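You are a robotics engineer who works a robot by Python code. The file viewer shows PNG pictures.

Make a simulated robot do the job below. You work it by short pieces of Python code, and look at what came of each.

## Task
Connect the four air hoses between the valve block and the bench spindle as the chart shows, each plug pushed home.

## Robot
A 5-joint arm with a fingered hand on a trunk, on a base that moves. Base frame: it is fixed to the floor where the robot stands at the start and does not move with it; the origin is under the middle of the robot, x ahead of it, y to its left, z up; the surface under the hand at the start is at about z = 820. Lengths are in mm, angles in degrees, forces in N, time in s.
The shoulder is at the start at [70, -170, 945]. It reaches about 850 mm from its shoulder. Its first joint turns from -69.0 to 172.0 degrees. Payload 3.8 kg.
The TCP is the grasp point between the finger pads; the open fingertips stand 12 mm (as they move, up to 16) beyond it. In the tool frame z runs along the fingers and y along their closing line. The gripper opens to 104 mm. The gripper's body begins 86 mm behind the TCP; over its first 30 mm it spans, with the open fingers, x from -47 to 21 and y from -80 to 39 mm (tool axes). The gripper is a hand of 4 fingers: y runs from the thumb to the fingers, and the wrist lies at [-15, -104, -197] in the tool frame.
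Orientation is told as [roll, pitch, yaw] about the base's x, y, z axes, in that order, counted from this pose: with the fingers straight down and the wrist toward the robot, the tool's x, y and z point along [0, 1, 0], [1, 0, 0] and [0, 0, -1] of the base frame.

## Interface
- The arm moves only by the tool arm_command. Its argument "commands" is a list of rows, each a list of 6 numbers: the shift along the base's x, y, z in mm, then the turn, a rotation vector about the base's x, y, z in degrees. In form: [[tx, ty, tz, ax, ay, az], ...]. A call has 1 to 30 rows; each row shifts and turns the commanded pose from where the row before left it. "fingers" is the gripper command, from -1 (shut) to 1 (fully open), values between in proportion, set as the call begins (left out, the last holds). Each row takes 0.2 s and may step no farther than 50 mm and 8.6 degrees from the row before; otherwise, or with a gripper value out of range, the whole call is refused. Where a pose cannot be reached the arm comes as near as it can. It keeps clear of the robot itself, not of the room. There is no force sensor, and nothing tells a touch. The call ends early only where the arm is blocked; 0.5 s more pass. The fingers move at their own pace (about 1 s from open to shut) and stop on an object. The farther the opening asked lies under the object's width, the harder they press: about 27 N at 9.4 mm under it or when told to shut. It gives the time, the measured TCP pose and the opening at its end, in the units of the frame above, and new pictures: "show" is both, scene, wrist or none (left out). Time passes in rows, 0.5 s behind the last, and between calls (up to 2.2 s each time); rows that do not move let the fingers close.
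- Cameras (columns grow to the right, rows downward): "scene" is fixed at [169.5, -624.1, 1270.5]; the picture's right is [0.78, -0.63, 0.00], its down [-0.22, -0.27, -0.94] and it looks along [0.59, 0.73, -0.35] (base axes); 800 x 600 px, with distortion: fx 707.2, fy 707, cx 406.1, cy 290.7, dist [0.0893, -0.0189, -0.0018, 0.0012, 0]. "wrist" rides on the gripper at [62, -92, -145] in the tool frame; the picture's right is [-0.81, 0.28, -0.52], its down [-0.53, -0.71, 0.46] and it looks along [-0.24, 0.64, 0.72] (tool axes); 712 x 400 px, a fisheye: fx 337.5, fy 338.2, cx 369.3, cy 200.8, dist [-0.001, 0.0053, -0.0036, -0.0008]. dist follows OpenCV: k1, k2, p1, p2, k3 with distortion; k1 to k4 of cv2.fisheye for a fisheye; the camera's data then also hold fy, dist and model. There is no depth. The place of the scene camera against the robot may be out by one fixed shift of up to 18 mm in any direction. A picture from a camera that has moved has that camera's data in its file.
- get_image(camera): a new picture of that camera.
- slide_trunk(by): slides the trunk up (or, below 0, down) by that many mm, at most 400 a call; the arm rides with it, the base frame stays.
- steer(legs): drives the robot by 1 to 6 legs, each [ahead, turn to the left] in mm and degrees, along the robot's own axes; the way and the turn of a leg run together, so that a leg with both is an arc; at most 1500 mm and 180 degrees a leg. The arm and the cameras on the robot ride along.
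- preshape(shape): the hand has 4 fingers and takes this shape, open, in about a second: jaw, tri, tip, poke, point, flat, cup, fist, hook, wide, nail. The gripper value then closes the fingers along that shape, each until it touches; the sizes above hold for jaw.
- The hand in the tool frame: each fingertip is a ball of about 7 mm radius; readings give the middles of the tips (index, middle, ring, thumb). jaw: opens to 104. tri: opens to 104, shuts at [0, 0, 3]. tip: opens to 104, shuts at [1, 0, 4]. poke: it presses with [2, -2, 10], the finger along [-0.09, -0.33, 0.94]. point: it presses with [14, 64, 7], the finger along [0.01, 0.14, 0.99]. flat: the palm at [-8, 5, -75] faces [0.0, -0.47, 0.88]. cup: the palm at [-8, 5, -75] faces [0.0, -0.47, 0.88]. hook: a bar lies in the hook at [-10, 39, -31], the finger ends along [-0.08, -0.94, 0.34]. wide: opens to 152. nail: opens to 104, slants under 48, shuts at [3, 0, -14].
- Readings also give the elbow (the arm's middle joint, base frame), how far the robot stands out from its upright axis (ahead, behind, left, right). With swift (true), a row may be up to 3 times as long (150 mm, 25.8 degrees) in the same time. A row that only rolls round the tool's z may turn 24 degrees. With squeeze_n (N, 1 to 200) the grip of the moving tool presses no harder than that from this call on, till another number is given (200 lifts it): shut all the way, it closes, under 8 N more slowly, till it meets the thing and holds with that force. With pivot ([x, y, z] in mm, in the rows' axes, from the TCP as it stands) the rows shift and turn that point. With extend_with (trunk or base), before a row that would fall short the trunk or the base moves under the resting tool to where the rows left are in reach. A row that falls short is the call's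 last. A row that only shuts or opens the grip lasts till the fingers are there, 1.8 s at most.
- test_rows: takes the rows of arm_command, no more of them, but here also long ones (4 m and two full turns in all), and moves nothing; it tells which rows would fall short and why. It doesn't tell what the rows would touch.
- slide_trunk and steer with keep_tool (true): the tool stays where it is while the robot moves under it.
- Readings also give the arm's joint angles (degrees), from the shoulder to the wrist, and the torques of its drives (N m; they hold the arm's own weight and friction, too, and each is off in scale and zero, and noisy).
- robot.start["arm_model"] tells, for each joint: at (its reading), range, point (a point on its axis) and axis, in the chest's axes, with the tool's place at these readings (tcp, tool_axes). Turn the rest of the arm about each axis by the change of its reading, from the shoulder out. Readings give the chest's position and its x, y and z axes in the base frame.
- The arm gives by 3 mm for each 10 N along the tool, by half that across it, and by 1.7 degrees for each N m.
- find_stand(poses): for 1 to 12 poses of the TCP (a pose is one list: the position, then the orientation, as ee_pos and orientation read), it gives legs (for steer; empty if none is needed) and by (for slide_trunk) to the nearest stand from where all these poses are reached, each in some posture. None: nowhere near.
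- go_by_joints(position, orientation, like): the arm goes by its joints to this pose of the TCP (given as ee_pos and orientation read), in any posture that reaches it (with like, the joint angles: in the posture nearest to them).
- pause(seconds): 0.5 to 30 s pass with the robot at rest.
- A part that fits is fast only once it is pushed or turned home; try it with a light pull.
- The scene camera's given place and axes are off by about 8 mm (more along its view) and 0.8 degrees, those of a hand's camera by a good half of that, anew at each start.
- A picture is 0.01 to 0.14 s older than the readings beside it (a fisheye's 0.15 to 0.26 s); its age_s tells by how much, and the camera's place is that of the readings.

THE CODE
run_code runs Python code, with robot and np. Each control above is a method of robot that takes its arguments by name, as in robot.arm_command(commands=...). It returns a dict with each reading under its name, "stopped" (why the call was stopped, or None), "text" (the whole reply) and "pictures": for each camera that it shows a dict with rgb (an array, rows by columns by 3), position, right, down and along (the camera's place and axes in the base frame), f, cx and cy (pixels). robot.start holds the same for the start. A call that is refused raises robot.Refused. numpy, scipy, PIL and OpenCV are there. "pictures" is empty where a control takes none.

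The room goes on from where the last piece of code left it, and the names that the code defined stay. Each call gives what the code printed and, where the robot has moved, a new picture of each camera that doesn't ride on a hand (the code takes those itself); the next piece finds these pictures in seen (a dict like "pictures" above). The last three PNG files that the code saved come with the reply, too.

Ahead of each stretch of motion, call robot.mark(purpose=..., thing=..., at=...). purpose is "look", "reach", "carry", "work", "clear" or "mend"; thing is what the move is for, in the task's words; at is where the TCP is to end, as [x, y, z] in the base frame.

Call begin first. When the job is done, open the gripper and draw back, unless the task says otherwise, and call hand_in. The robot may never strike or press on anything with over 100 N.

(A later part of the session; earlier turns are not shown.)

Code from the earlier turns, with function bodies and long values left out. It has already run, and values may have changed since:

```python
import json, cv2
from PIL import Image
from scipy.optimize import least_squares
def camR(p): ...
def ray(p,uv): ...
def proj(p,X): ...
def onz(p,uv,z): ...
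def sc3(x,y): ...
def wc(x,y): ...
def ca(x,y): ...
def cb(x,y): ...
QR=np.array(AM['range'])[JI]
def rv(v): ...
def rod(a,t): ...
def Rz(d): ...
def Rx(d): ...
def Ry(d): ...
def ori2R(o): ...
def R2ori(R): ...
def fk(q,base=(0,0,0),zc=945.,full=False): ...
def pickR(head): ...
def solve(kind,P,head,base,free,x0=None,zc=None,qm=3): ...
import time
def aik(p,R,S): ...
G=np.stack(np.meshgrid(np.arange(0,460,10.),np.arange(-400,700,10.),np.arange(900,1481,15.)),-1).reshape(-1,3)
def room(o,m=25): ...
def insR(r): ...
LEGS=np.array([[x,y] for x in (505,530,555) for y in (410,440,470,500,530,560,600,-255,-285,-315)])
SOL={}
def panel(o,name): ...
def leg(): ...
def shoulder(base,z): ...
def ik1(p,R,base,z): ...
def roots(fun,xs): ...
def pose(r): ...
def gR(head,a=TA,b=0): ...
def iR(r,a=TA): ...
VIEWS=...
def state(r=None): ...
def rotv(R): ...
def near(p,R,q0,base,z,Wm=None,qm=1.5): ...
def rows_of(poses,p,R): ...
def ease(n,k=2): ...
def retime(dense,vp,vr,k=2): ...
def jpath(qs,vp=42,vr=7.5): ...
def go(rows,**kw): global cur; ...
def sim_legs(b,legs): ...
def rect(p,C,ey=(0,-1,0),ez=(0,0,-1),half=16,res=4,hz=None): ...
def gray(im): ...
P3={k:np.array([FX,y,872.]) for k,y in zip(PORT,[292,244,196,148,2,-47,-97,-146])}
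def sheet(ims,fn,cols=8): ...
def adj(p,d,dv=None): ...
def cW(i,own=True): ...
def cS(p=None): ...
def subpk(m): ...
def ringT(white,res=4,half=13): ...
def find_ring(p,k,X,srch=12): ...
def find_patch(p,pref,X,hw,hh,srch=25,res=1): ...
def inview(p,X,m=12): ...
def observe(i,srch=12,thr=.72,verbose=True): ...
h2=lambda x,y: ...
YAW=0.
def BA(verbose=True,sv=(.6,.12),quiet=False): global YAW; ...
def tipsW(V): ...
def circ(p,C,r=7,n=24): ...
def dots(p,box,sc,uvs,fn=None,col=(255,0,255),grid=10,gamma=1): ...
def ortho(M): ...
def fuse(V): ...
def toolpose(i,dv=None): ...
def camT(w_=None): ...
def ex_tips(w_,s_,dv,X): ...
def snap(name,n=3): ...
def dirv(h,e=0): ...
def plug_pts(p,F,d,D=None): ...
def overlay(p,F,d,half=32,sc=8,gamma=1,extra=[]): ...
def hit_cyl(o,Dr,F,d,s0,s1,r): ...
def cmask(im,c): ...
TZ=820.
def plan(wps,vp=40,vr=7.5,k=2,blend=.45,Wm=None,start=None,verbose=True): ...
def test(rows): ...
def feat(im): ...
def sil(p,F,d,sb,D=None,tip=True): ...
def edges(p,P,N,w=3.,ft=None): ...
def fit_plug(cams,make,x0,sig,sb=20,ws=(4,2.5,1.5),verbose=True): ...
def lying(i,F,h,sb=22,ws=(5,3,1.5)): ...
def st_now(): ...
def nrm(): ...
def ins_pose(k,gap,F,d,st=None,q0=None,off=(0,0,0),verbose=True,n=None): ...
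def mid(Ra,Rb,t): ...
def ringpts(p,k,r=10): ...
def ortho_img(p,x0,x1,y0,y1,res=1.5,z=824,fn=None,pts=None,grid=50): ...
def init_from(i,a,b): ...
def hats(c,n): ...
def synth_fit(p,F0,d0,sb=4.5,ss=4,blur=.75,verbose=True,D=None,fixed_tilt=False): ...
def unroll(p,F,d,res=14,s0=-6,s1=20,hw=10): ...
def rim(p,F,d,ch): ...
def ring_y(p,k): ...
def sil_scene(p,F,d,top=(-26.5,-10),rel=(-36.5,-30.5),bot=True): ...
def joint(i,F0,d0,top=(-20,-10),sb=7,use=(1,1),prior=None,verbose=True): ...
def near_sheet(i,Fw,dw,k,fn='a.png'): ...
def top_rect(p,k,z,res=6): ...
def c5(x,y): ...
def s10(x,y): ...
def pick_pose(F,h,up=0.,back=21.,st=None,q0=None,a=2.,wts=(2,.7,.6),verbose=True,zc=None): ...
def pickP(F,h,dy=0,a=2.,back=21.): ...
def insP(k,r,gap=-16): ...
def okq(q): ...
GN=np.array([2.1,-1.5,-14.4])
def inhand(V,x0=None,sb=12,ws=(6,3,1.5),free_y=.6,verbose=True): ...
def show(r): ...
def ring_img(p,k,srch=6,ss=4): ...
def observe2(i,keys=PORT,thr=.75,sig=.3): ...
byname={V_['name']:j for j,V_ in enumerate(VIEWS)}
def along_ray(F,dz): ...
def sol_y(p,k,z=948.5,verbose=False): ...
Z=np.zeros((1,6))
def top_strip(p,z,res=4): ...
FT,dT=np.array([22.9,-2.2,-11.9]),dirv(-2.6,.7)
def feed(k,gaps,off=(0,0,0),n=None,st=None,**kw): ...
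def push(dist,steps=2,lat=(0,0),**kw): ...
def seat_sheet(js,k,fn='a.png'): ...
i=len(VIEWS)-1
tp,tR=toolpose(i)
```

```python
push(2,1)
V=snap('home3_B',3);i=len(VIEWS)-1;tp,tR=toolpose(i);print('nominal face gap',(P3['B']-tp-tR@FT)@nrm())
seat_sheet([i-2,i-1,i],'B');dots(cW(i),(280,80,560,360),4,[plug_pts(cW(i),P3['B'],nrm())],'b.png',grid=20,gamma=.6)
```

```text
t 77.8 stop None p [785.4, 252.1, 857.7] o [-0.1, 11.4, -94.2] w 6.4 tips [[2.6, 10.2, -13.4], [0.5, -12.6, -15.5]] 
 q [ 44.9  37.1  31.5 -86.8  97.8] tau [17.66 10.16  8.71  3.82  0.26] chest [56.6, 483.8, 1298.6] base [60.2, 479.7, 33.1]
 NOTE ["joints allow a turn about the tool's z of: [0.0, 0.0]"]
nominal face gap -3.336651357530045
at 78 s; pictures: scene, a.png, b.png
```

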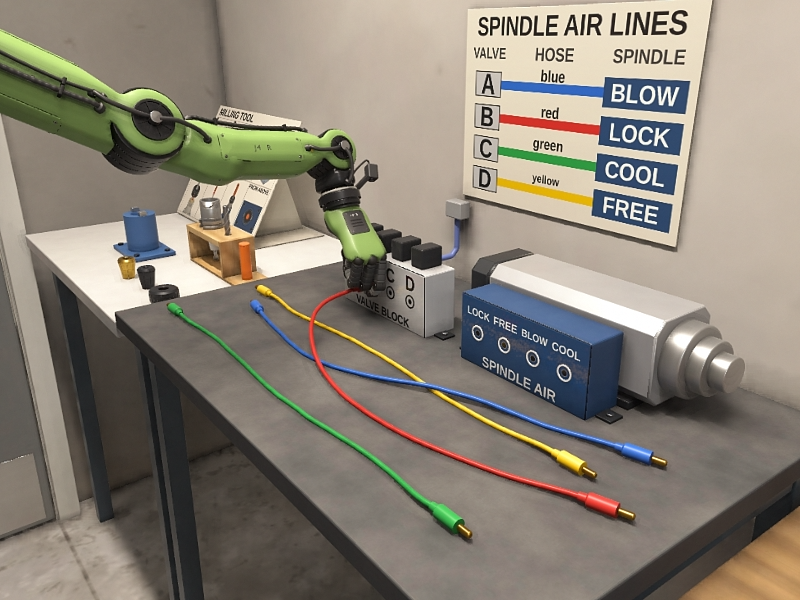

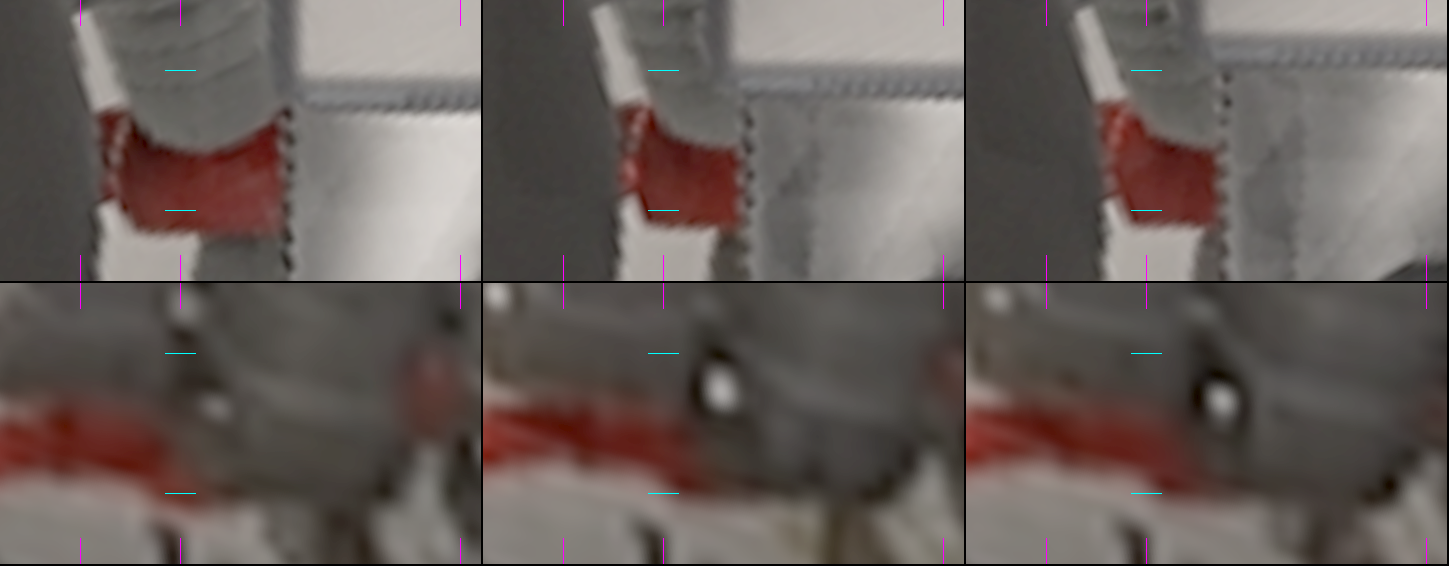

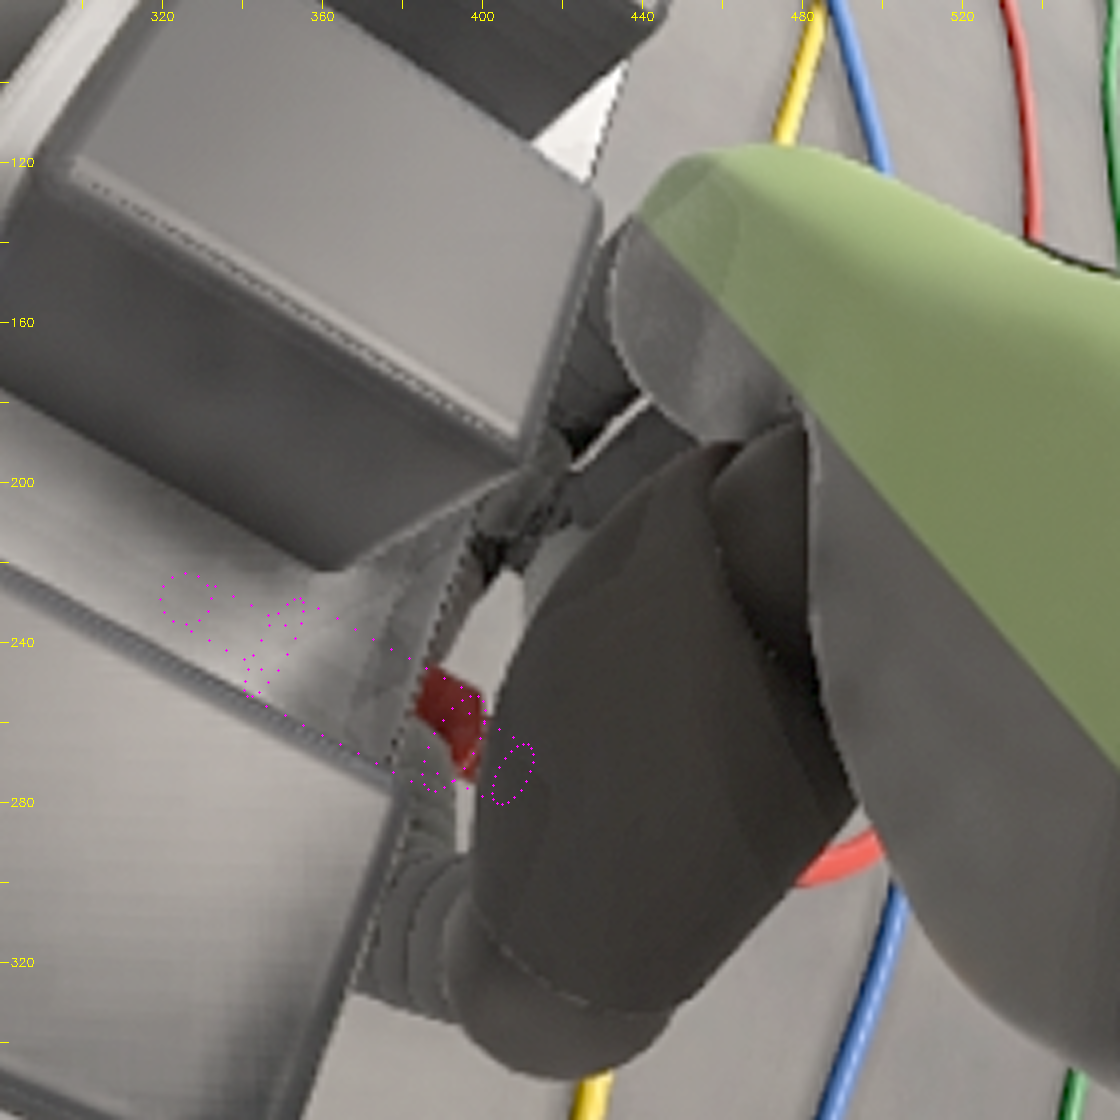

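```python
push(-7.5,2,squeeze_n=12)
V=snap('pull_B',3);i=len(VIEWS)-1;tp,tR=toolpose(i);print('nominal face gap',(P3['B']-tp-tR@FT)@nrm())
seat_sheet([i-2,i-1,i],'B')
```

```text
t 78.6 stop None p [784.1, 250.5, 857.6] o [0.4, 10.0, -94.0] w 7.0 tips [[2.6, 10.2, -13.4], [0.9, -13.4, -15.5]] 
 q [ 41.8  37.1  37.  -89.6  99.1] tau [13.73  8.66  5.86  0.62 -0.15] chest [59.2, 483.8, 1297.5] base [60.4, 479.8, 33.1]
 NOTE ["joints allow a turn about the tool's z of: [0.0, 0.0]"]
nominal face gap -2.2119111316774895
at 79 s; pictures: scene, a.png
```

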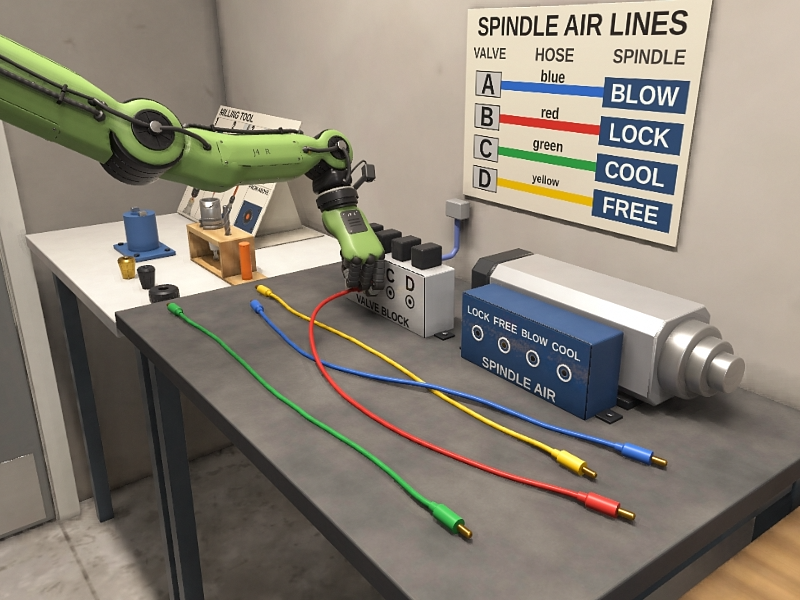

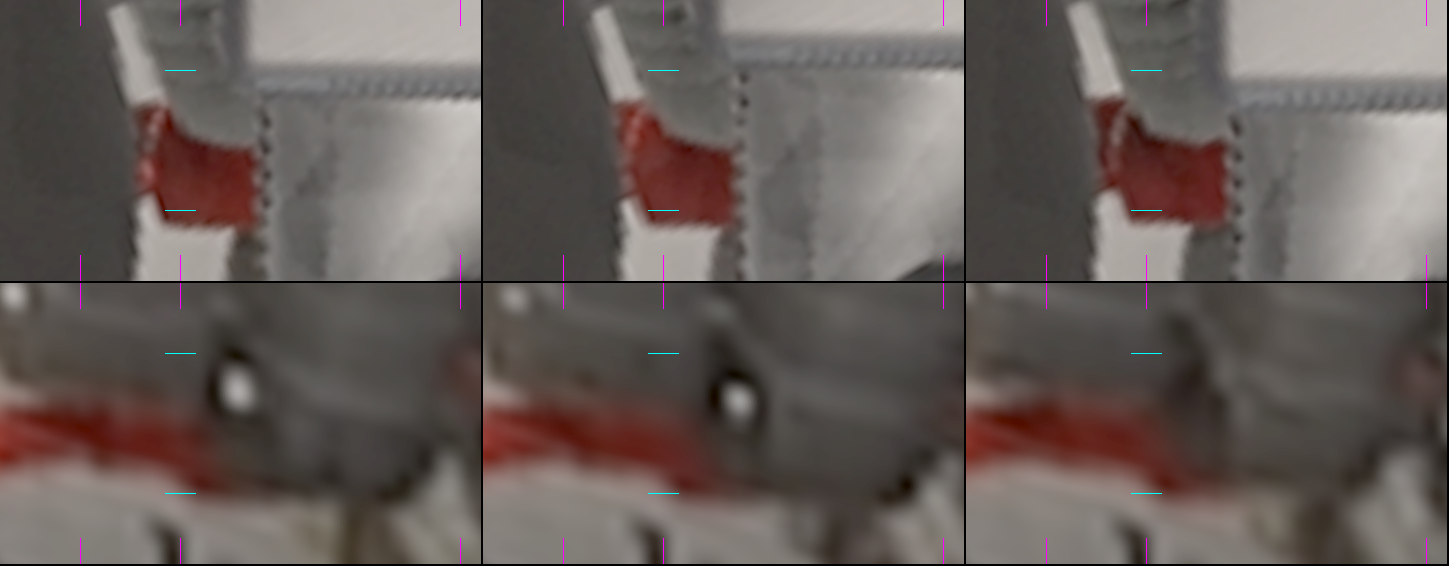

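```python
push(-3,1)
V=snap('pull2_B',3);i=len(VIEWS)-1;tp,tR=toolpose(i);print('nominal face gap',(P3['B']-tp-tR@FT)@nrm())
seat_sheet([i-2,i-1,i],'B')
```

```text
t 79.1 stop None p [783.1, 251.7, 856.6] o [0.6, 9.5, -94.0] w 7.1 tips [[2.6, 10.2, -13.4], [0.9, -13.4, -15.5]] 
 q [ 40.6  37.1  39.3 -90.7  99.7] tau [11.03  8.69  4.49 -0.86 -0.22] chest [61.5, 483.0, 1299.5] base [60.3, 479.8, 33.1]
 NOTE ["joints allow a turn about the tool's z of: [0.0, 0.0]"]
nominal face gap -0.6177173539189176
at 79 s; pictures: scene, a.png
```

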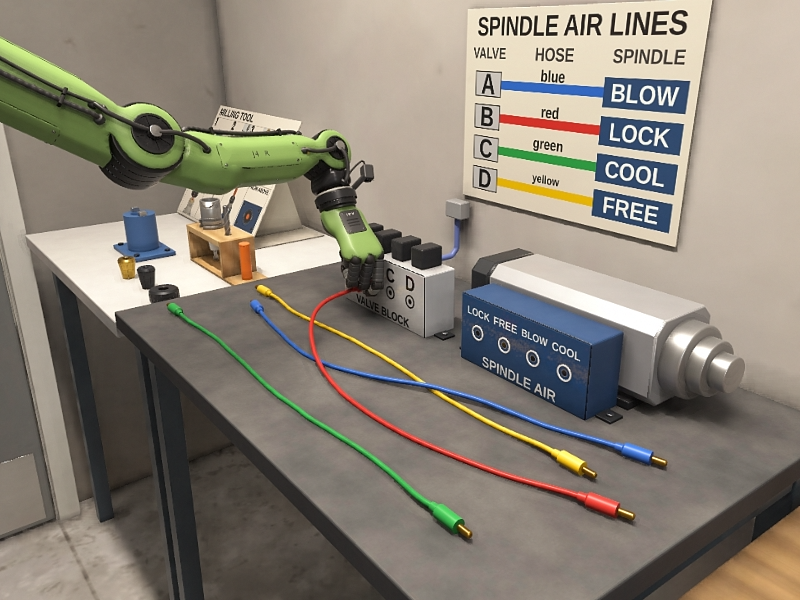

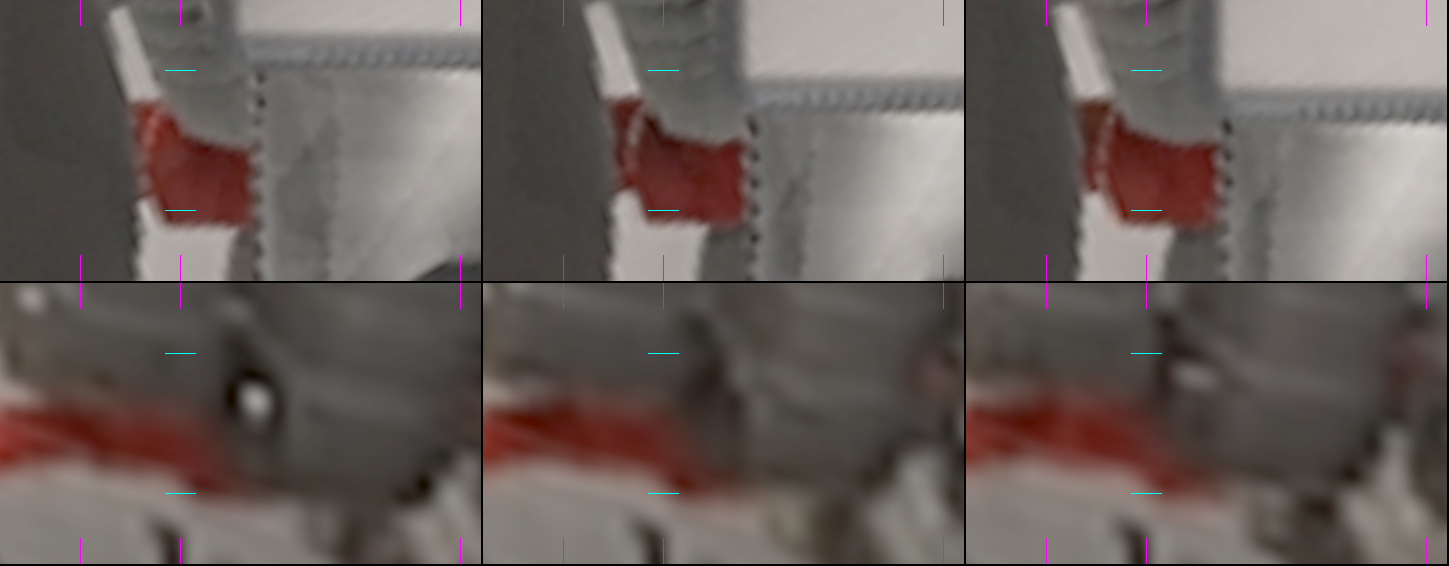

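```python
Sx=cS(V['s'])
def lying_s(ps,F,h,ws=(4,2.5,1.5)):
    x=fit_plug([(ps,1)],lambda y:(np.array([y[0],y[1],TZ+7.3]),dirv(y[2])),[F[0],F[1],h],np.array([10,10,15.]),26,ws)
    return np.array([x[0],x[1],TZ+7.3]),x[2]
RP={};ims=[]
for k,f,b_ in [('r',(616,511),(590,499)),('y',(583,469),(561,456)),('b',(650,458),(625,448)),('g',(459,526),(438,510))]:
    A_=onz(Sx,f,827.3);B_=onz(Sx,b_,827.3);RP[k]=lying_s(Sx,A_,np.degrees(np.arctan2(*(A_-B_)[[1,0]])));ims.append(overlay(Sx,RP[k][0],dirv(RP[k][1]),30,6))
sheet(ims,'a.png',4)
FN,dN=np.array([23.,-2.,-12.]),dirv(0,0)
def pickP(F,h,dy=0,a=1.,back=21.,b=0):
    R=gR(h+dy,a,b);G_=np.array(F,float)-back*dirv(h);G_[2]=TZ+8.6;return G_-R@GN,R
for k,port in [('r','LOCK'),('y','FREE'),('b','BLOW'),('g','COOL')]:
    F,h=RP[k];L=[]
    for dy in (-8,0,8):
        o=room(aik(*pickP(F,h,dy),G));L.append(np.c_[o,np.full(len(o),dy)])
    o=np.vstack(L);SOL[k]=o
    print(k,len(o),'x',np.percentile(o[:,5],[0,50,100]),'y',np.percentile(o[:,6],[0,50,100]),'h',np.percentile(o[:,7],[0,50,100]),'z',np.percentile(o[:,8],[0,50,100]),'q4',np.percentile(o[:,2],[0,50,100]))
Image.fromarray(np.vstack([leg(),np.hstack([panel(SOL[k],k) for k in 'rybg'])])).save('b.png')
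```

```text
fit [ 678.77 -310.58  -77.69] rms px 0.475
fit [ 708.94 -248.01  -90.05] rms px 0.625
fit [ 780.15 -280.61  -76.41] rms px 0.49
fit [ 547.85 -234.21  -90.36] rms px 0.325
r 1356 x [  9.58 173.01 263.53] y [-184.13  109.64  345.  ] h [ 0.35 10.55 49.24] z [ 945. 1305. 1470.] q4 [ 5.   23.72 49.83]
y 220 x [ 49.48 194.25 241.16] y [-367.68  113.09  327.24] h [-12.87   7.39  57.41] z [ 915. 1275. 1395.] q4 [ 5.01 17.67 43.33]
b 417 x [103.71 223.24 269.04] y [-64.4  101.83 289.93] h [ 7.   16.92 48.3 ] z [1035. 1275. 1395.] q4 [ 5.01 19.98 40.15]
g 3281 x [-111.04  134.72  254.64] y [-372.34   56.06  478.66] h [-13.36   1.69  58.88] z [ 900. 1380. 1470.] q4 [ 5.   31.9  95.18]
at 79 s; pictures: a.png, b.png
```

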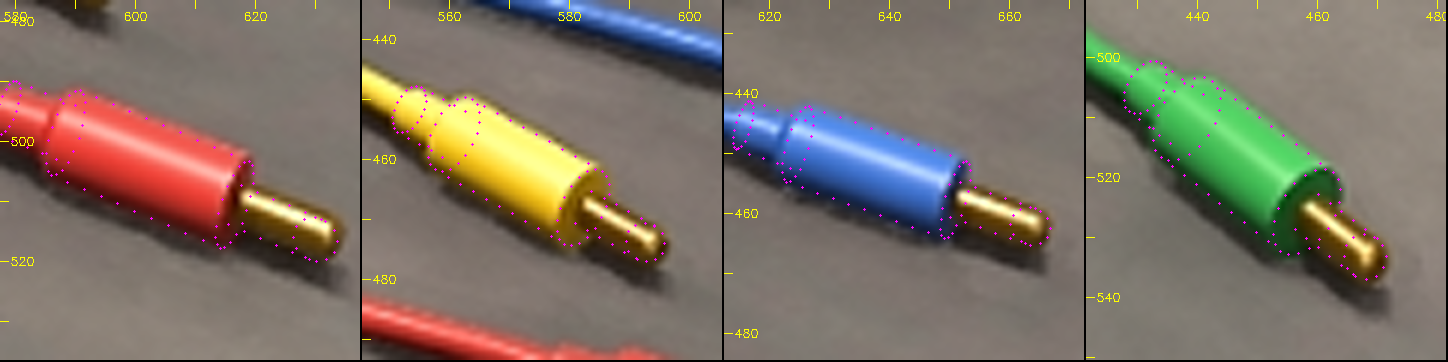

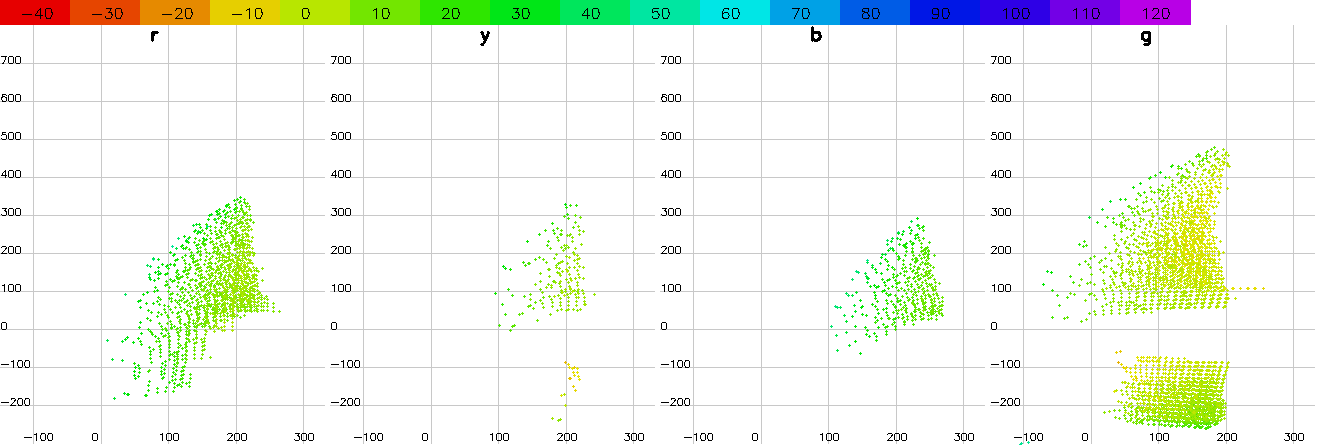

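```python
RJ=[('r','LOCK'),('y','FREE'),('b','BLOW'),('g','COOL')]
def eval_job(k,port,base,z,q0=[55,20,25,-100,160]):
    F,h=RP[k];Rd=gR(h,1.);Gw=F-21*dirv(h);Gw[2]=TZ+8.6;Wm=np.diag([2.5,.8,.45])@pickR(h).T
    def res(q):
        pp,RR=fk(q,base,z);return np.r_[(pp+RR@GN-Gw)*5,Wm@rotv(RR@Rd.T)]
    lo,hi=QR[:,0]+2.5,QR[:,1]-2.5;lo[2]=20
    o=least_squares(res,np.clip(q0,lo+.1,hi-.1),bounds=(lo,hi),max_nfev=25)
    ins=[]
    for gap in (40,-24):
        r=[x_ for x_ in roots(lambda ro:ik1(*insP(port,ro,gap),base,z),np.arange(-10,56,13.)) if x_[1][2]>22 and abs(x_[1][3])<113]
        ins.append(r[0][0] if r else np.nan)
    return np.sqrt(2*o.cost),o.fun[3:]/[2.5,.8,.45],o.x,ins
t=time.time()
for bx,by in [(205,90),(180,100),(225,85)]:
    print(bx,by)
    for k,port in RJ:
        L=[]
        for h in (0,6,12,18,24,30):
            for z in (1210,1250,1290,1330,1370,1410,1450):
                c,e,q,ins=eval_job(k,port,(bx,by,h),z)
                if not np.isnan(ins).any(): L.append((c,h,z,e,q,np.array(ins)))
        L.sort(key=lambda l:l[0])
        for l in L[:3]: print('  ',k,'c%.1f h%d z%d'%l[:3],l[3].round(0),l[4].round(0),l[5].round(0))
print(time.time()-t)
```

```text
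205 90
   r c0.1 h6 z1370 [ 0. -0.  0.] [ 42.  22.  21. -98. 154.] [37. 36.]
   r c3.5 h0 z1330 [ 1. -2.  6.] [  45.   18.   27. -108.  156.] [42. 41.]
   r c4.8 h12 z1410 [ 1.  3. -9.] [ 35.  24.  20. -90. 152.] [32. 32.]
   y c3.1 h6 z1330 [-0.  3. -5.] [  46.   16.   25. -108.  167.] [32. 32.]
   y c6.1 h12 z1370 [  0.   4. -11.] [ 42.  20.  20. -99. 164.] [27. 28.]
   y c8.6 h0 z1330 [ 3. -2. -4.] [  50.   12.   20. -103.  165.] [37. 37.]
   b c13.1 h30 z1370 [ -0.  11. -22.] [ 33.  35.  20. -88. 150.] [4. 6.]
   b c13.6 h24 z1370 [  3.   3. -24.] [ 37.  32.  20. -87. 141.] [11. 12.]
   b c18.3 h30 z1410 [  3.   7. -36.] [ 28.  34.  20. -77. 139.] [6. 8.]
   g c7.3 h6 z1450 [ -0.   6. -12.] [  10.   13.   59. -106.  169.] [25. 27.]
   g c11.4 h12 z1450 [ -0.   9. -20.] [   4.   16.   65. -106.  169.] [20. 22.]
   g c15.6 h18 z1450 [ -0.  12. -27.] [  -3.   19.   70. -105.  169.] [15. 17.]
180 100
   r c2.4 h6 z1330 [ 1. -1.  1.] [  46.   23.   21. -102.  153.] [36. 36.]
   r c3.8 h12 z1370 [ 1.  2. -7.] [ 40.  27.  20. -95. 151.] [31. 31.]
   r c6.1 h0 z1290 [ 2. -3.  8.] [  52.   19.   21. -108.  156.] [41. 40.]
   y c5.6 h12 z1330 [  0.   3. -10.] [  47.   22.   20. -103.  162.] [26. 27.]
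   y c10.1 h18 z1370 [  1.   6. -19.] [ 40.  25.  20. -96. 158.] [21. 22.]
   y c11.1 h18 z1330 [ -1.  10. -14.] [  36.   26.   34. -110.  164.] [20. 22.]
   b c17.3 h30 z1370 [  2.   7. -34.] [ 33.  37.  20. -82. 137.] [4. 6.]
   b c23.1 h24 z1370 [  6.  -0. -39.] [ 36.  33.  22. -81. 127.] [10. 12.]
   b c24.3 h18 z1330 [  8.  -2. -28.] [ 43.  30.  24. -90. 131.] [15. 17.]
   g c11.2 h12 z1450 [ -0.  10. -18.] [   9.   17.   57. -104.  169.] [20. 23.]
   g c15.5 h18 z1450 [ -0.  13. -25.] [   3.   20.   63. -103.  169.] [15. 18.]
   g c19.8 h24 z1450 [ -1.  16. -34.] [  -4.   23.   67. -102.  169.] [ 9. 12.]
225 85
   r c2.8 h6 z1370 [-0.  2. -4.] [  29.   21.   44. -108.  154.] [38. 37.]
   r c3.4 h0 z1370 [ 1. -2.  5.] [  43.   17.   22. -100.  157.] [42. 41.]
   r c3.8 h6 z1410 [ 1.  0. -3.] [ 38.  20.  20. -92. 154.] [38. 37.]
   y c0.5 h0 z1330 [-0.  0. -1.] [  45.   11.   28. -110.  169.] [38. 37.]
   y c3.2 h6 z1370 [-0.  2. -6.] [  44.   15.   20. -101.  167.] [33. 33.]
   y c8.2 h12 z1410 [  1.   3. -15.] [ 38.  19.  20. -93. 162.] [28. 29.]
   b c8.9 h24 z1370 [  0.   7. -16.] [ 37.  31.  20. -92. 151.] [11. 12.]
   b c12.7 h12 z1330 [ 5. -1. -7.] [ 47.  24.  20. -98. 149.] [22. 23.]
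   b c12.9 h18 z1370 [  4.   1. -18.] [ 40.  27.  20. -90. 144.] [17. 18.]
   g c3.7 h0 z1450 [-0.  3. -7.] [  11.   10.   59. -107.  169.] [30. 31.]
   g c7.6 h6 z1450 [ -0.   6. -13.] [   6.   13.   65. -107.  169.] [25. 26.]
   g c11.6 h12 z1450 [ -0.   9. -21.] [  -0.   16.   70. -107.  169.] [20. 22.]
19.613945722579956
at 79 s; pictures: none, as the robot has not moved
```

```python
d_=ray(cS(),(70,597));C=np.array([412,216.]);t_=(C-cS()['position'][:2])@d_[:2]/(d_[:2]@d_[:2]);print('base corner seen at',cS()['position']+t_*d_)
robot.mark(purpose='clear',thing='red hose plug at valve port B',at=[715,250,935])
go([[0]*6],fingers=-1+2*26/104)
p0,R0=state()[:2]
rows=plan([(p0+[-8,0,32],R0),(p0+[-70,0,78],R0)],vp=22,vr=6);go(np.vstack([rows,Z]))
V=snap('after_B',3);i=len(VIEWS)-1;observe2(i,'ACD',.66)
a=dots(cW(i),(120,60,400,330),3,[plug_pts(cW(i),P3['B'],nrm())],grid=20);u=proj(cS(),P3['B']);b=dots(cS(V['s']),(u[0]-35,u[1]-22,u[0]+15,u[1]+22),16,[plug_pts(cS(),P3['B'],nrm())])
sheet([a,b],'a.png',2);seat_sheet([i],'B','b.png')
```

```text
base corner seen at [299.91 232.23 558.21]
t 80.5 stop None p [780.1, 252.6, 858.5] o [0.4, 9.3, -93.9] w 26.3 tips [[1.1, 20.6, -13.4], [2.6, -20.7, -14.6]] 
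 q [ 40.4  37.1  39.5 -90.9  99.7] tau [11.6  10.05  5.13 -0.18 -0.13] chest [59.5, 482.5, 1298.6] base [60.2, 479.7, 33.1]
 NOTE ["joints allow a turn about the tool's z of: [0.0, 0.0]"]
rows 9 max err [ 0.22 17.44] end err [ 0.22 17.44] q end [  14.4    43.54   90.76 -113.5   107.82] qmin [  14.4    37.1    39.5  -113.5    99.48] qmax [ 40.4   43.54  90.76 -90.9  107.82]
t 83.0 stop None p [709.8, 252.4, 935.8] o [9.2, -4.2, -86.6] w 26.2 tips [[1.1, 20.6, -13.4], [2.6, -20.7, -14.6]] 
 q [  14.4   43.6   90.8 -113.6  107.5] tau [ 8.35 11.24  4.1  -0.26 -0.11] chest [59.5, 482.5, 1298.6] base [60.2, 479.7, 33.1]
 NOTE ["joints allow a turn about the tool's z of: [0.0, 0.0]"]
33 after_B A:0.88[0.55 0.5 ] C:0.83[0.51 0.63] D:0.82[0.74 0.6 ]
at 83 s; pictures: scene, a.png, b.png
```

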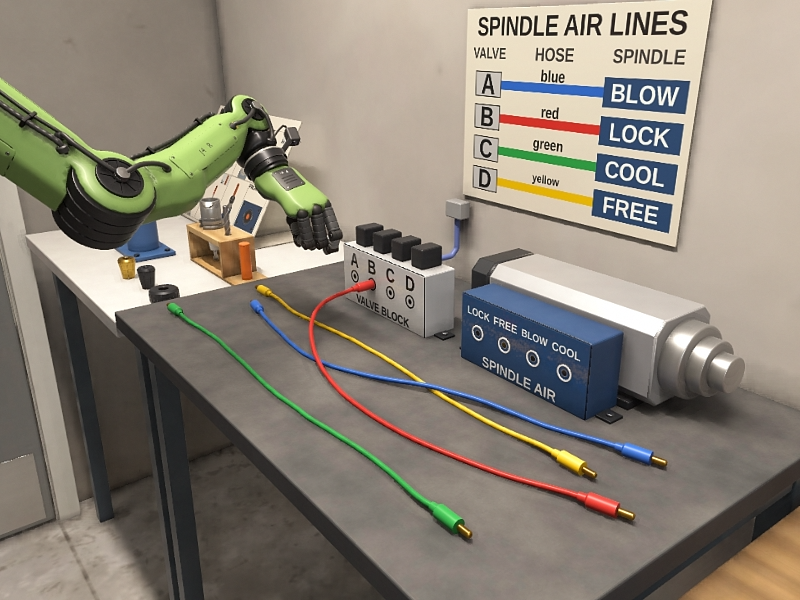

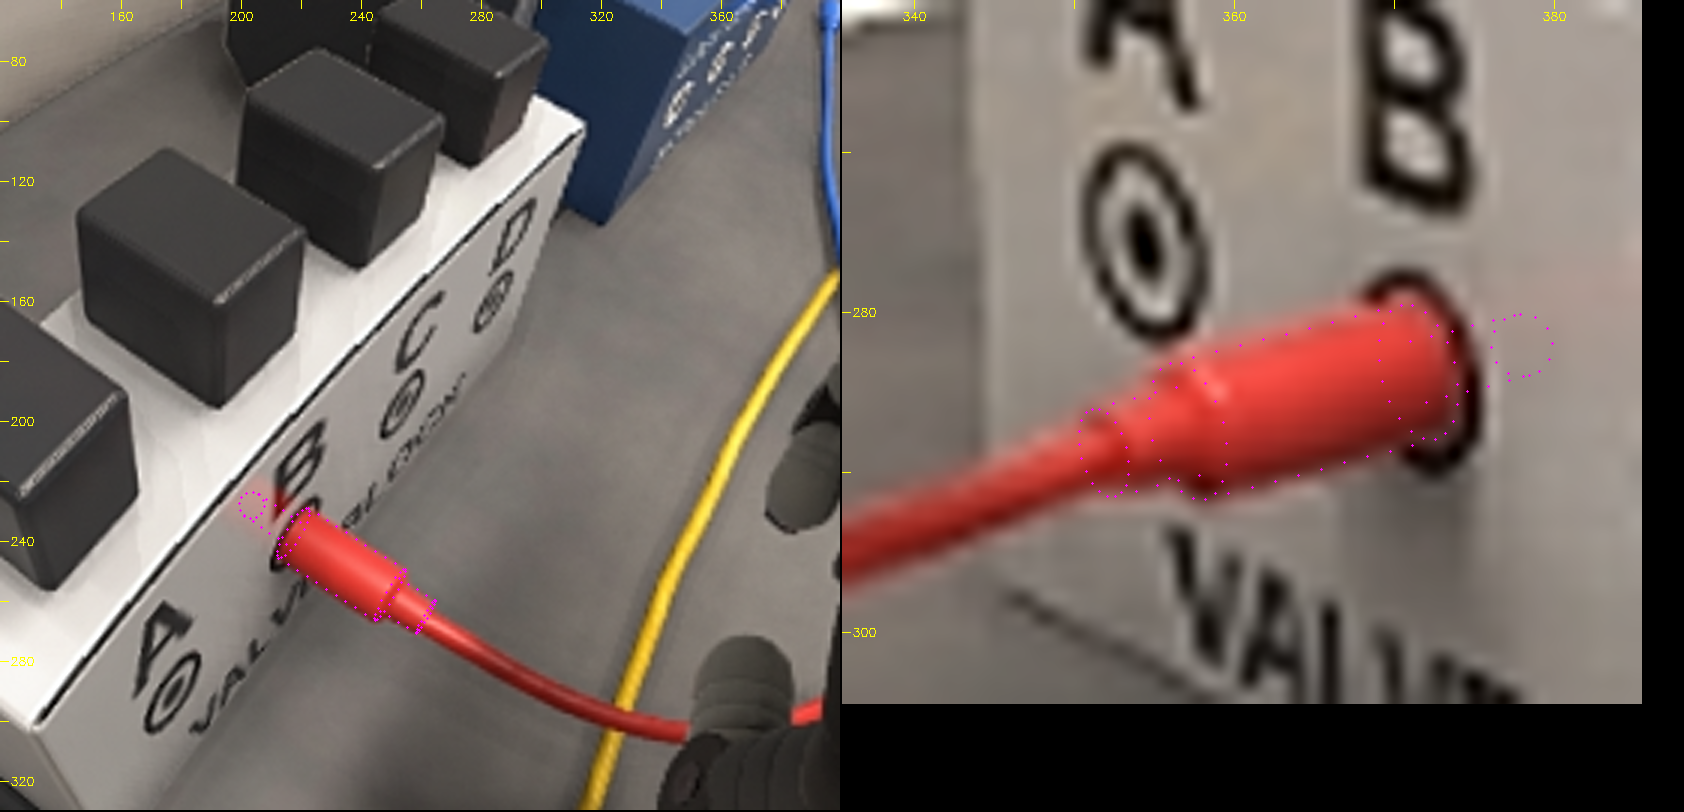

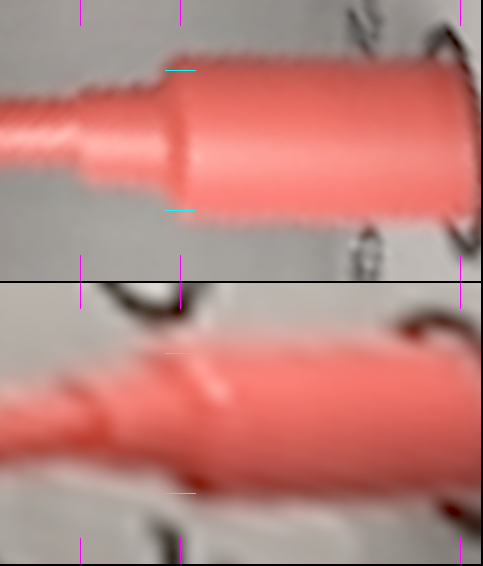

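```python
b0=state()[3];goal=(215,88,4.)
def legs_to(b0,goal,fin=40):
    g=np.array(goal[:2])-fin*dirv(goal[2])[:2];d=g-np.array(b0[:2]);a=np.degrees(np.arctan2(d[1],d[0]))
    return [[0.,float(a-b0[2])],[float(np.linalg.norm(d)),0.],[0.,float(goal[2]-a)],[float(fin),0.]]
def leg_clear(tr):
    m=1e9
    for x,y,h in tr:
        for L in LEGS:
            d=Rz(-h)[:2,:2]@(L-[x,y]);e=np.abs(d)-[272,309];m=min(m,np.linalg.norm(np.maximum(e,0))+min(e.max(),0))
    return m
# one arc to swing round, one straight, one arc to straighten under the bench
def f(u): return sim_legs(b0,[[0,u[0]],[u[1],0],[110,goal[2]-b0[2]-u[0]]])[-1,:2]-goal[:2]
o=least_squares(f,[-105,350]);legs=[[0.,float(o.x[0])],[float(o.x[1]),0.],[110.,float(goal[2]-b0[2]-o.x[0])]];tr=sim_legs(b0,legs);print(legs,leg_clear(tr))
l2=legs_to(b0,goal);print(l2,leg_clear(sim_legs(b0,l2)))
qT=np.array([44,20,52,-106,148.])
print(np.array([fk(qT,t_,1352)[0] for t_ in tr[::12]]).round(),fk(qT,tr[-1],1352)[0],R2ori(fk(qT,tr[-1],1352)[1]))
rows=jpath([qT]);print(len(rows),(state()[0]+np.cumsum(rows[:,:3],0)).round());test(rows)
```

```text
[[0.0, -110.14647222542192], [342.3524283331798, 0.0], [110.0, 81.42260624014622]] 26.411979292069347
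[[0.0, -106.5007351692287], [413.766017848412, 0.0], [0.0, 77.77686918395301], [40.0, 0.0]] 34.021575396248465
[[ 767.  432.  934.]
 [ 670.  123.  934.]
 [ 446. -112.  934.]
 [ 141. -222.  934.]
 [-181. -184.  934.]
 [-190. -248.  934.]
 [-172. -328.  934.]
 [-154. -408.  934.]
 [-136. -489.  934.]
 [  50. -573.  934.]
 [ 306. -584.  934.]
 [ 551. -509.  934.]
 [ 757. -356.  934.]] [ 825.11 -272.82  933.92] [   8.41   22.29 -155.03]
9 [[713. 257. 932.]
 [721. 269. 924.]
 [731. 289. 912.]
 [741. 315. 901.]
 [751. 345. 891.]
 [759. 382. 884.]
 [764. 421. 880.]
 [767. 448. 880.]
 [767. 461. 880.]]
every row is in reach
fingertips at the last pose, as now bent (base frame): [[755.0, 442.0, 884.0], [748.0, 460.0, 923.0], [735.0, 470.0, 929.0], [776.0, 472.0, 902.0]]
at 83 s; pictures: scene
```

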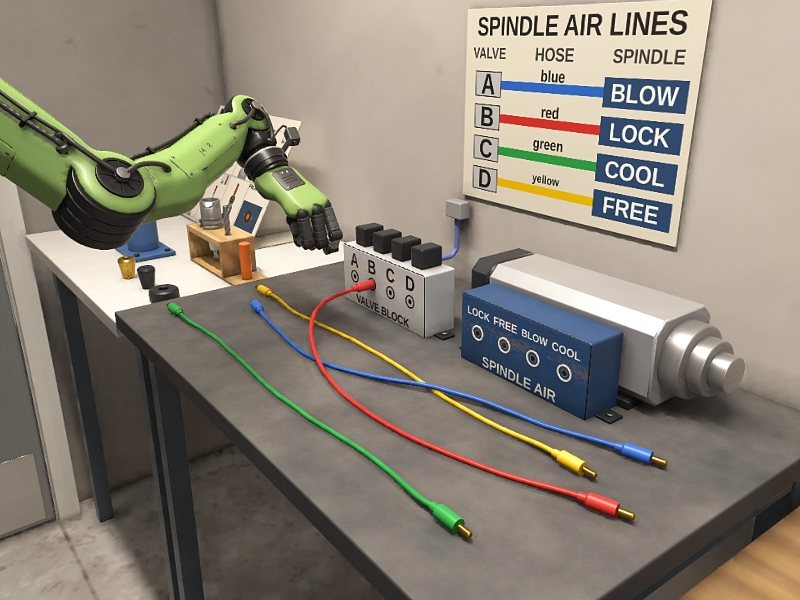

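```python
robot.mark(purpose='reach',thing='red hose, plug at the spindle end',at=[675,-290,814])
qT=np.array([17,22,84,-111,150.])
legs=l2;tr=sim_legs(b0,legs);H=np.array([fk(qT,t_,1355)[0] for t_ in tr]);print(H[::14].round(),H[-1])
cur=robot.slide_trunk(by=57)
go(jpath([qT]))
cur=robot.steer(legs=legs);show(cur);print(cur['stands out'])
V=snap('right',2);dots(cW(-1),(0,0,712,400),2,[plug_pts(cW(-1),RP[k][0],dirv(RP[k][1])) for k in 'rybg'],'a.png',grid=20)
```

```text
[[ 663.  381.  882.]
 [ 533.   94.  882.]
 [ 277.  -90.  882.]
 [ -36. -122.  882.]
 [-172. -133.  882.]
 [-140. -244.  882.]
 [-108. -355.  882.]
 [ -75. -467.  882.]
 [ 136. -526.  882.]
 [ 365. -497.  882.]
 [ 568. -385.  882.]
 [ 674. -275.  882.]
 [ 685. -275.  882.]
 [ 696. -274.  882.]
 [ 707. -273.  882.]] [ 709.69 -272.96  881.55]
t 86.2 stop None p [666.4, 404.1, 882.6] o [14.5, 18.1, -119.0] w 26.2 tips [[1.1, 20.6, -13.4], [2.6, -20.7, -14.6]] 
 q [  17.2   22.1   83.9 -111.3  150. ] tau [ 9.95  6.64  5.09 -0.27 -0.17] chest [60.3, 482.9, 1355.6] base [60.2, 479.7, 33.1]
 NOTE ["joints allow a turn about the tool's z of: [0.0, 0.0]"]
t 97.7 stop None p [726.9, -260.3, 883.4] o [14.5, 18.2, -146.2] w 26.2 tips [[1.1, 20.6, -13.4], [2.6, -20.7, -14.6]] 
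 q [  17.2   22.1   84.  -111.3  149.9] tau [ 9.42  6.61  5.6  -0.31 -0.12] chest [224.7, 90.3, 1355.3] base [225.6, 89.4, 5.3]
[533.0, 272.0, 309.0, 429.0]
at 98 s; pictures: scene, a.png
```

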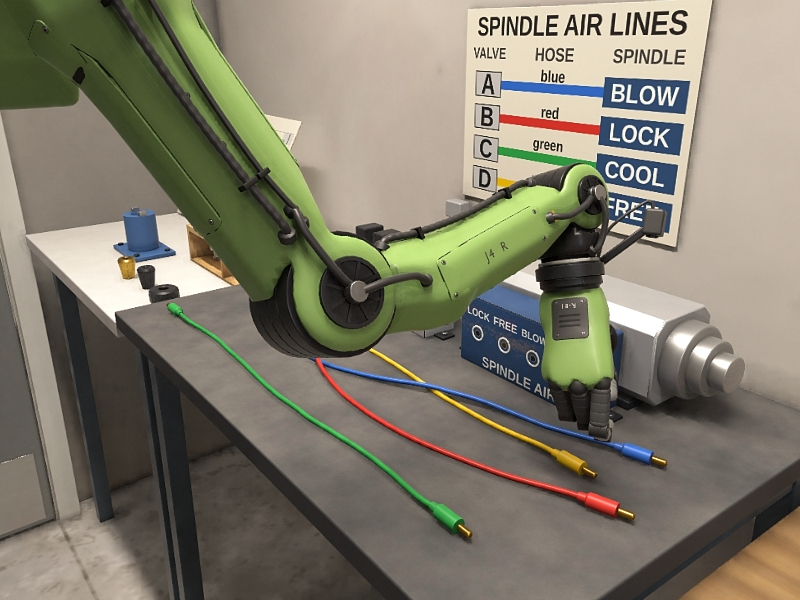

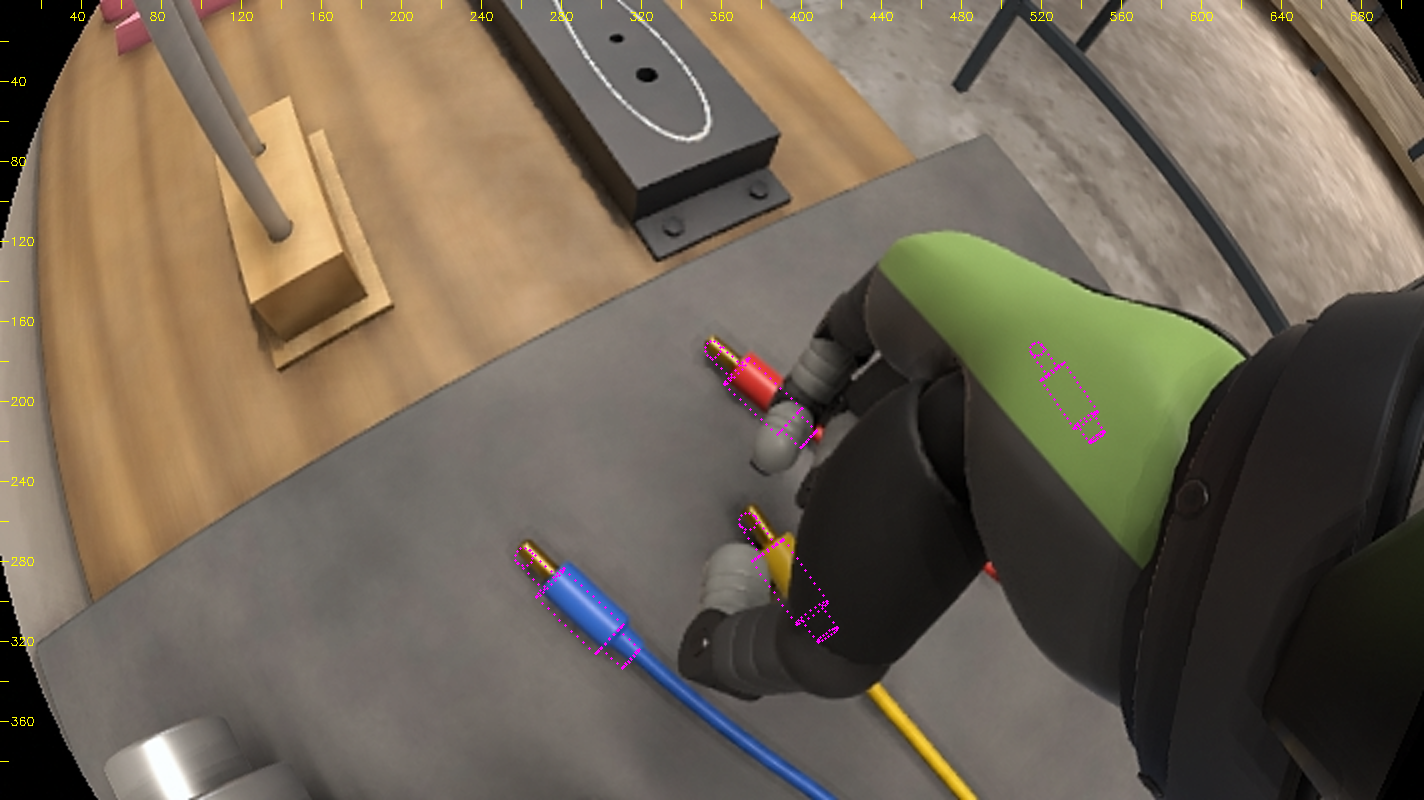

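```python
FRr,hRr=RP['r']
def near(p,R,q0,base,z,Wm=None,qm=1.5):
    Wm=np.eye(3) if Wm is None else Wm
    def res(q):
        pp,RR=fk(q,base,z);return np.r_[(pp-p)*5,Wm@rotv(RR@R.T),(q-q0)*1e-3]
    lo,hi=QR[:,0]+qm,QR[:,1]-qm;lo[2]=16
    o=least_squares(res,np.clip(q0,lo+1e-3,hi-1e-3),bounds=(lo,hi));pp,RR=fk(o.x,base,z)
    return o.x,pp,RR
q0=[42,22,25,-100,154]
for up in (0,15,30): pick_pose(FRr,hRr,up,a=1,q0=q0,wts=(2.5,.8,.45))
for g in (50,-24): ins_pose('LOCK',g,FN,dN,q0=[30,-5,70,-100,85])
pu,Ru=pick_pose(FRr,hRr,25,a=1,q0=q0,wts=(1,.8,.6))
rows=plan([(pu+[8,4,22],mid(state()[1],Ru,.7)),(pu,Ru)],vp=18,vr=6);test(rows)
for (pp,RR),q_ in list(zip(plan.last['dense'],plan.last['qs']))[::4]: print(pp,R2ori(RR),q_,'low',min((pp+RR@np.array(t))[2] for t in ([2,20,-14],[2,-21,-15],[1,43,-15],[-1,-40,-16]))-8)
```

```text
pick pose [ 672.4  -289.27  814.11] pos err 0.01 rot err (roll,tilt,yaw) [-0.29  2.18 -4.33] q [  28.9    21.56   47.19 -110.93  153.28]
pick pose [ 671.84 -289.15  828.88] pos err 0.62 rot err (roll,tilt,yaw) [-4.28  0.66  0.12] q [  34.2    21.83   39.42 -113.5   154.74]
pick pose [ 670.33 -286.84  844.83] pos err 0.51 rot err (roll,tilt,yaw) [-8.27 -9.91 -0.5 ] q [  47.06   23.19   16.   -109.27  145.62]
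ins LOCK 50 [710.22   8.58 859.37] err 0.0 q [  13.03   -0.98   92.62 -105.54   96.76] roll 37.9
ins LOCK -24 [784.2    6.8  859.28] err 0.0 q [ 26.05  -0.1   73.21 -99.25  96.58] roll 37.1
pick pose [ 670.66 -288.33  839.49] pos err 0.13 rot err (roll,tilt,yaw) [-7.51 -2.3   2.73] q [  40.08   22.24   29.32 -113.5   154.02]
rows 7 max err [ 0.45 23.9 ] end err [ 0.45 23.9 ] q end [  16.18   22.74   73.9  -113.5   158.54] qmin [  13.11   22.1    73.9  -113.5   149.9 ] qmax [  18.27   23.56   84.   -111.3   158.54]
every row is in reach
fingertips at the last pose, as now bent (base frame): [[652.0, -295.0, 849.0], [663.0, -272.0, 883.0], [659.0, -255.0, 888.0], [689.0, -281.0, 857.0]]
[ 726.9 -260.3  883.4] [  14.59   18.18 -146.23] [  17.2   22.1   84.  -111.3  149.9] low 876.0144341183449
[ 709.43 -269.04  875.39] [  13.47   15.   -150.08] [  16.89   22.54   82.19 -113.5   152.02] low 870.5713859159167
[ 691.97 -277.78  867.34] [  14.71   13.85 -151.95] [  14.3    23.25   83.39 -113.5   154.73] low 863.3802438497518
[ 680.08 -283.75  859.78] [  15.2    12.69 -153.91] [  13.11   23.56   82.94 -113.5   156.78] low 856.7111828584688
[ 674.86 -286.39  850.36] [  14.25   10.99 -156.11] [  14.03   23.26   79.54 -113.5   157.65] low 848.6790098074791
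[ 673.52 -287.08  846.61] [  13.76   10.25 -157.09] [  14.66   23.09   77.81 -113.5   157.96] low 845.5331608259837
[ 672.18 -287.77  842.86] [  13.26    9.45 -158.09] [  15.37   22.92   75.95 -113.5   158.26] low 842.4282691420976
[ 670.85 -288.46  839.1 ] [  12.72    8.57 -159.14] [  16.18   22.74   73.9  -113.5   158.54] low 839.3732423957932
at 98 s; pictures: scene
```

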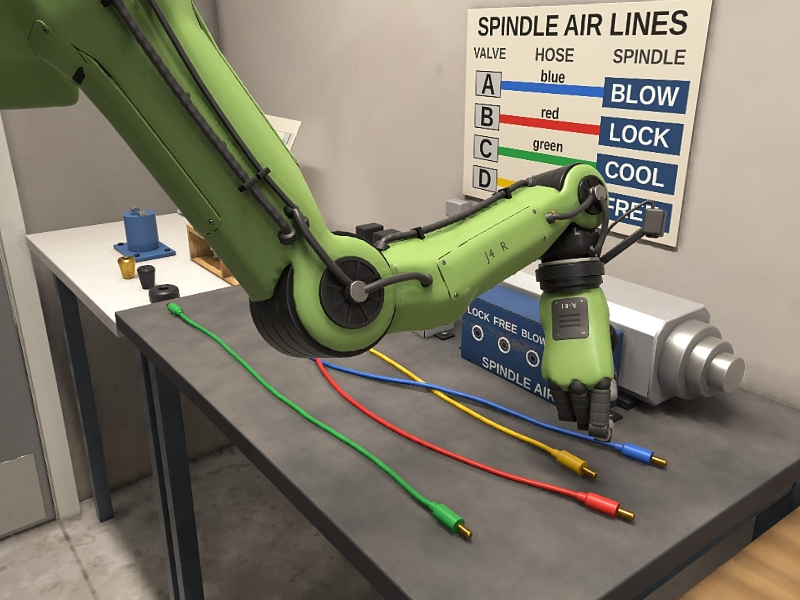

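```python
tp,tR=toolpose(-1);ps=cS(V['s']);pc=dict(ps);pc['position']=tR.T@(ps['position']-tp);C=camR(ps)@tR;pc.update(right=C[0],down=C[1],along=C[2])
print('scene camera in tool frame',pc['position'])
im=rect(pc,[0,32,-60],ey=(1,0,0),ez=(0,0,1),half=60,hz=70,res=6).copy()
for x_ in (10,15,20,25): cv2.line(im,((60+x_)*6,0),((60+x_)*6,im.shape[0]),(255,0,255),1)
for z_ in range(-120,1,20): cv2.putText(im,str(z_),(2,(z_+130)*6),0,.5,(255,255,0))
j=byname['so_B2'];j=[k for k,V_ in enumerate(VIEWS) if V_['name']=='after_B'][0];tp2,tR2=toolpose(j);ps2=cS(VIEWS[j]['s']);p2=dict(ps2);p2['position']=tR2.T@(ps2['position']-tp2);C=camR(ps2)@tR2;p2.update(right=C[0],down=C[1],along=C[2]);print(p2['position'])
Image.fromarray(im).save('a.png')
```

```text
scene camera in tool frame [ 138.01  511.65 -545.21]
[-536.47  865.18 -350.62]
at 98 s; pictures: a.png
```

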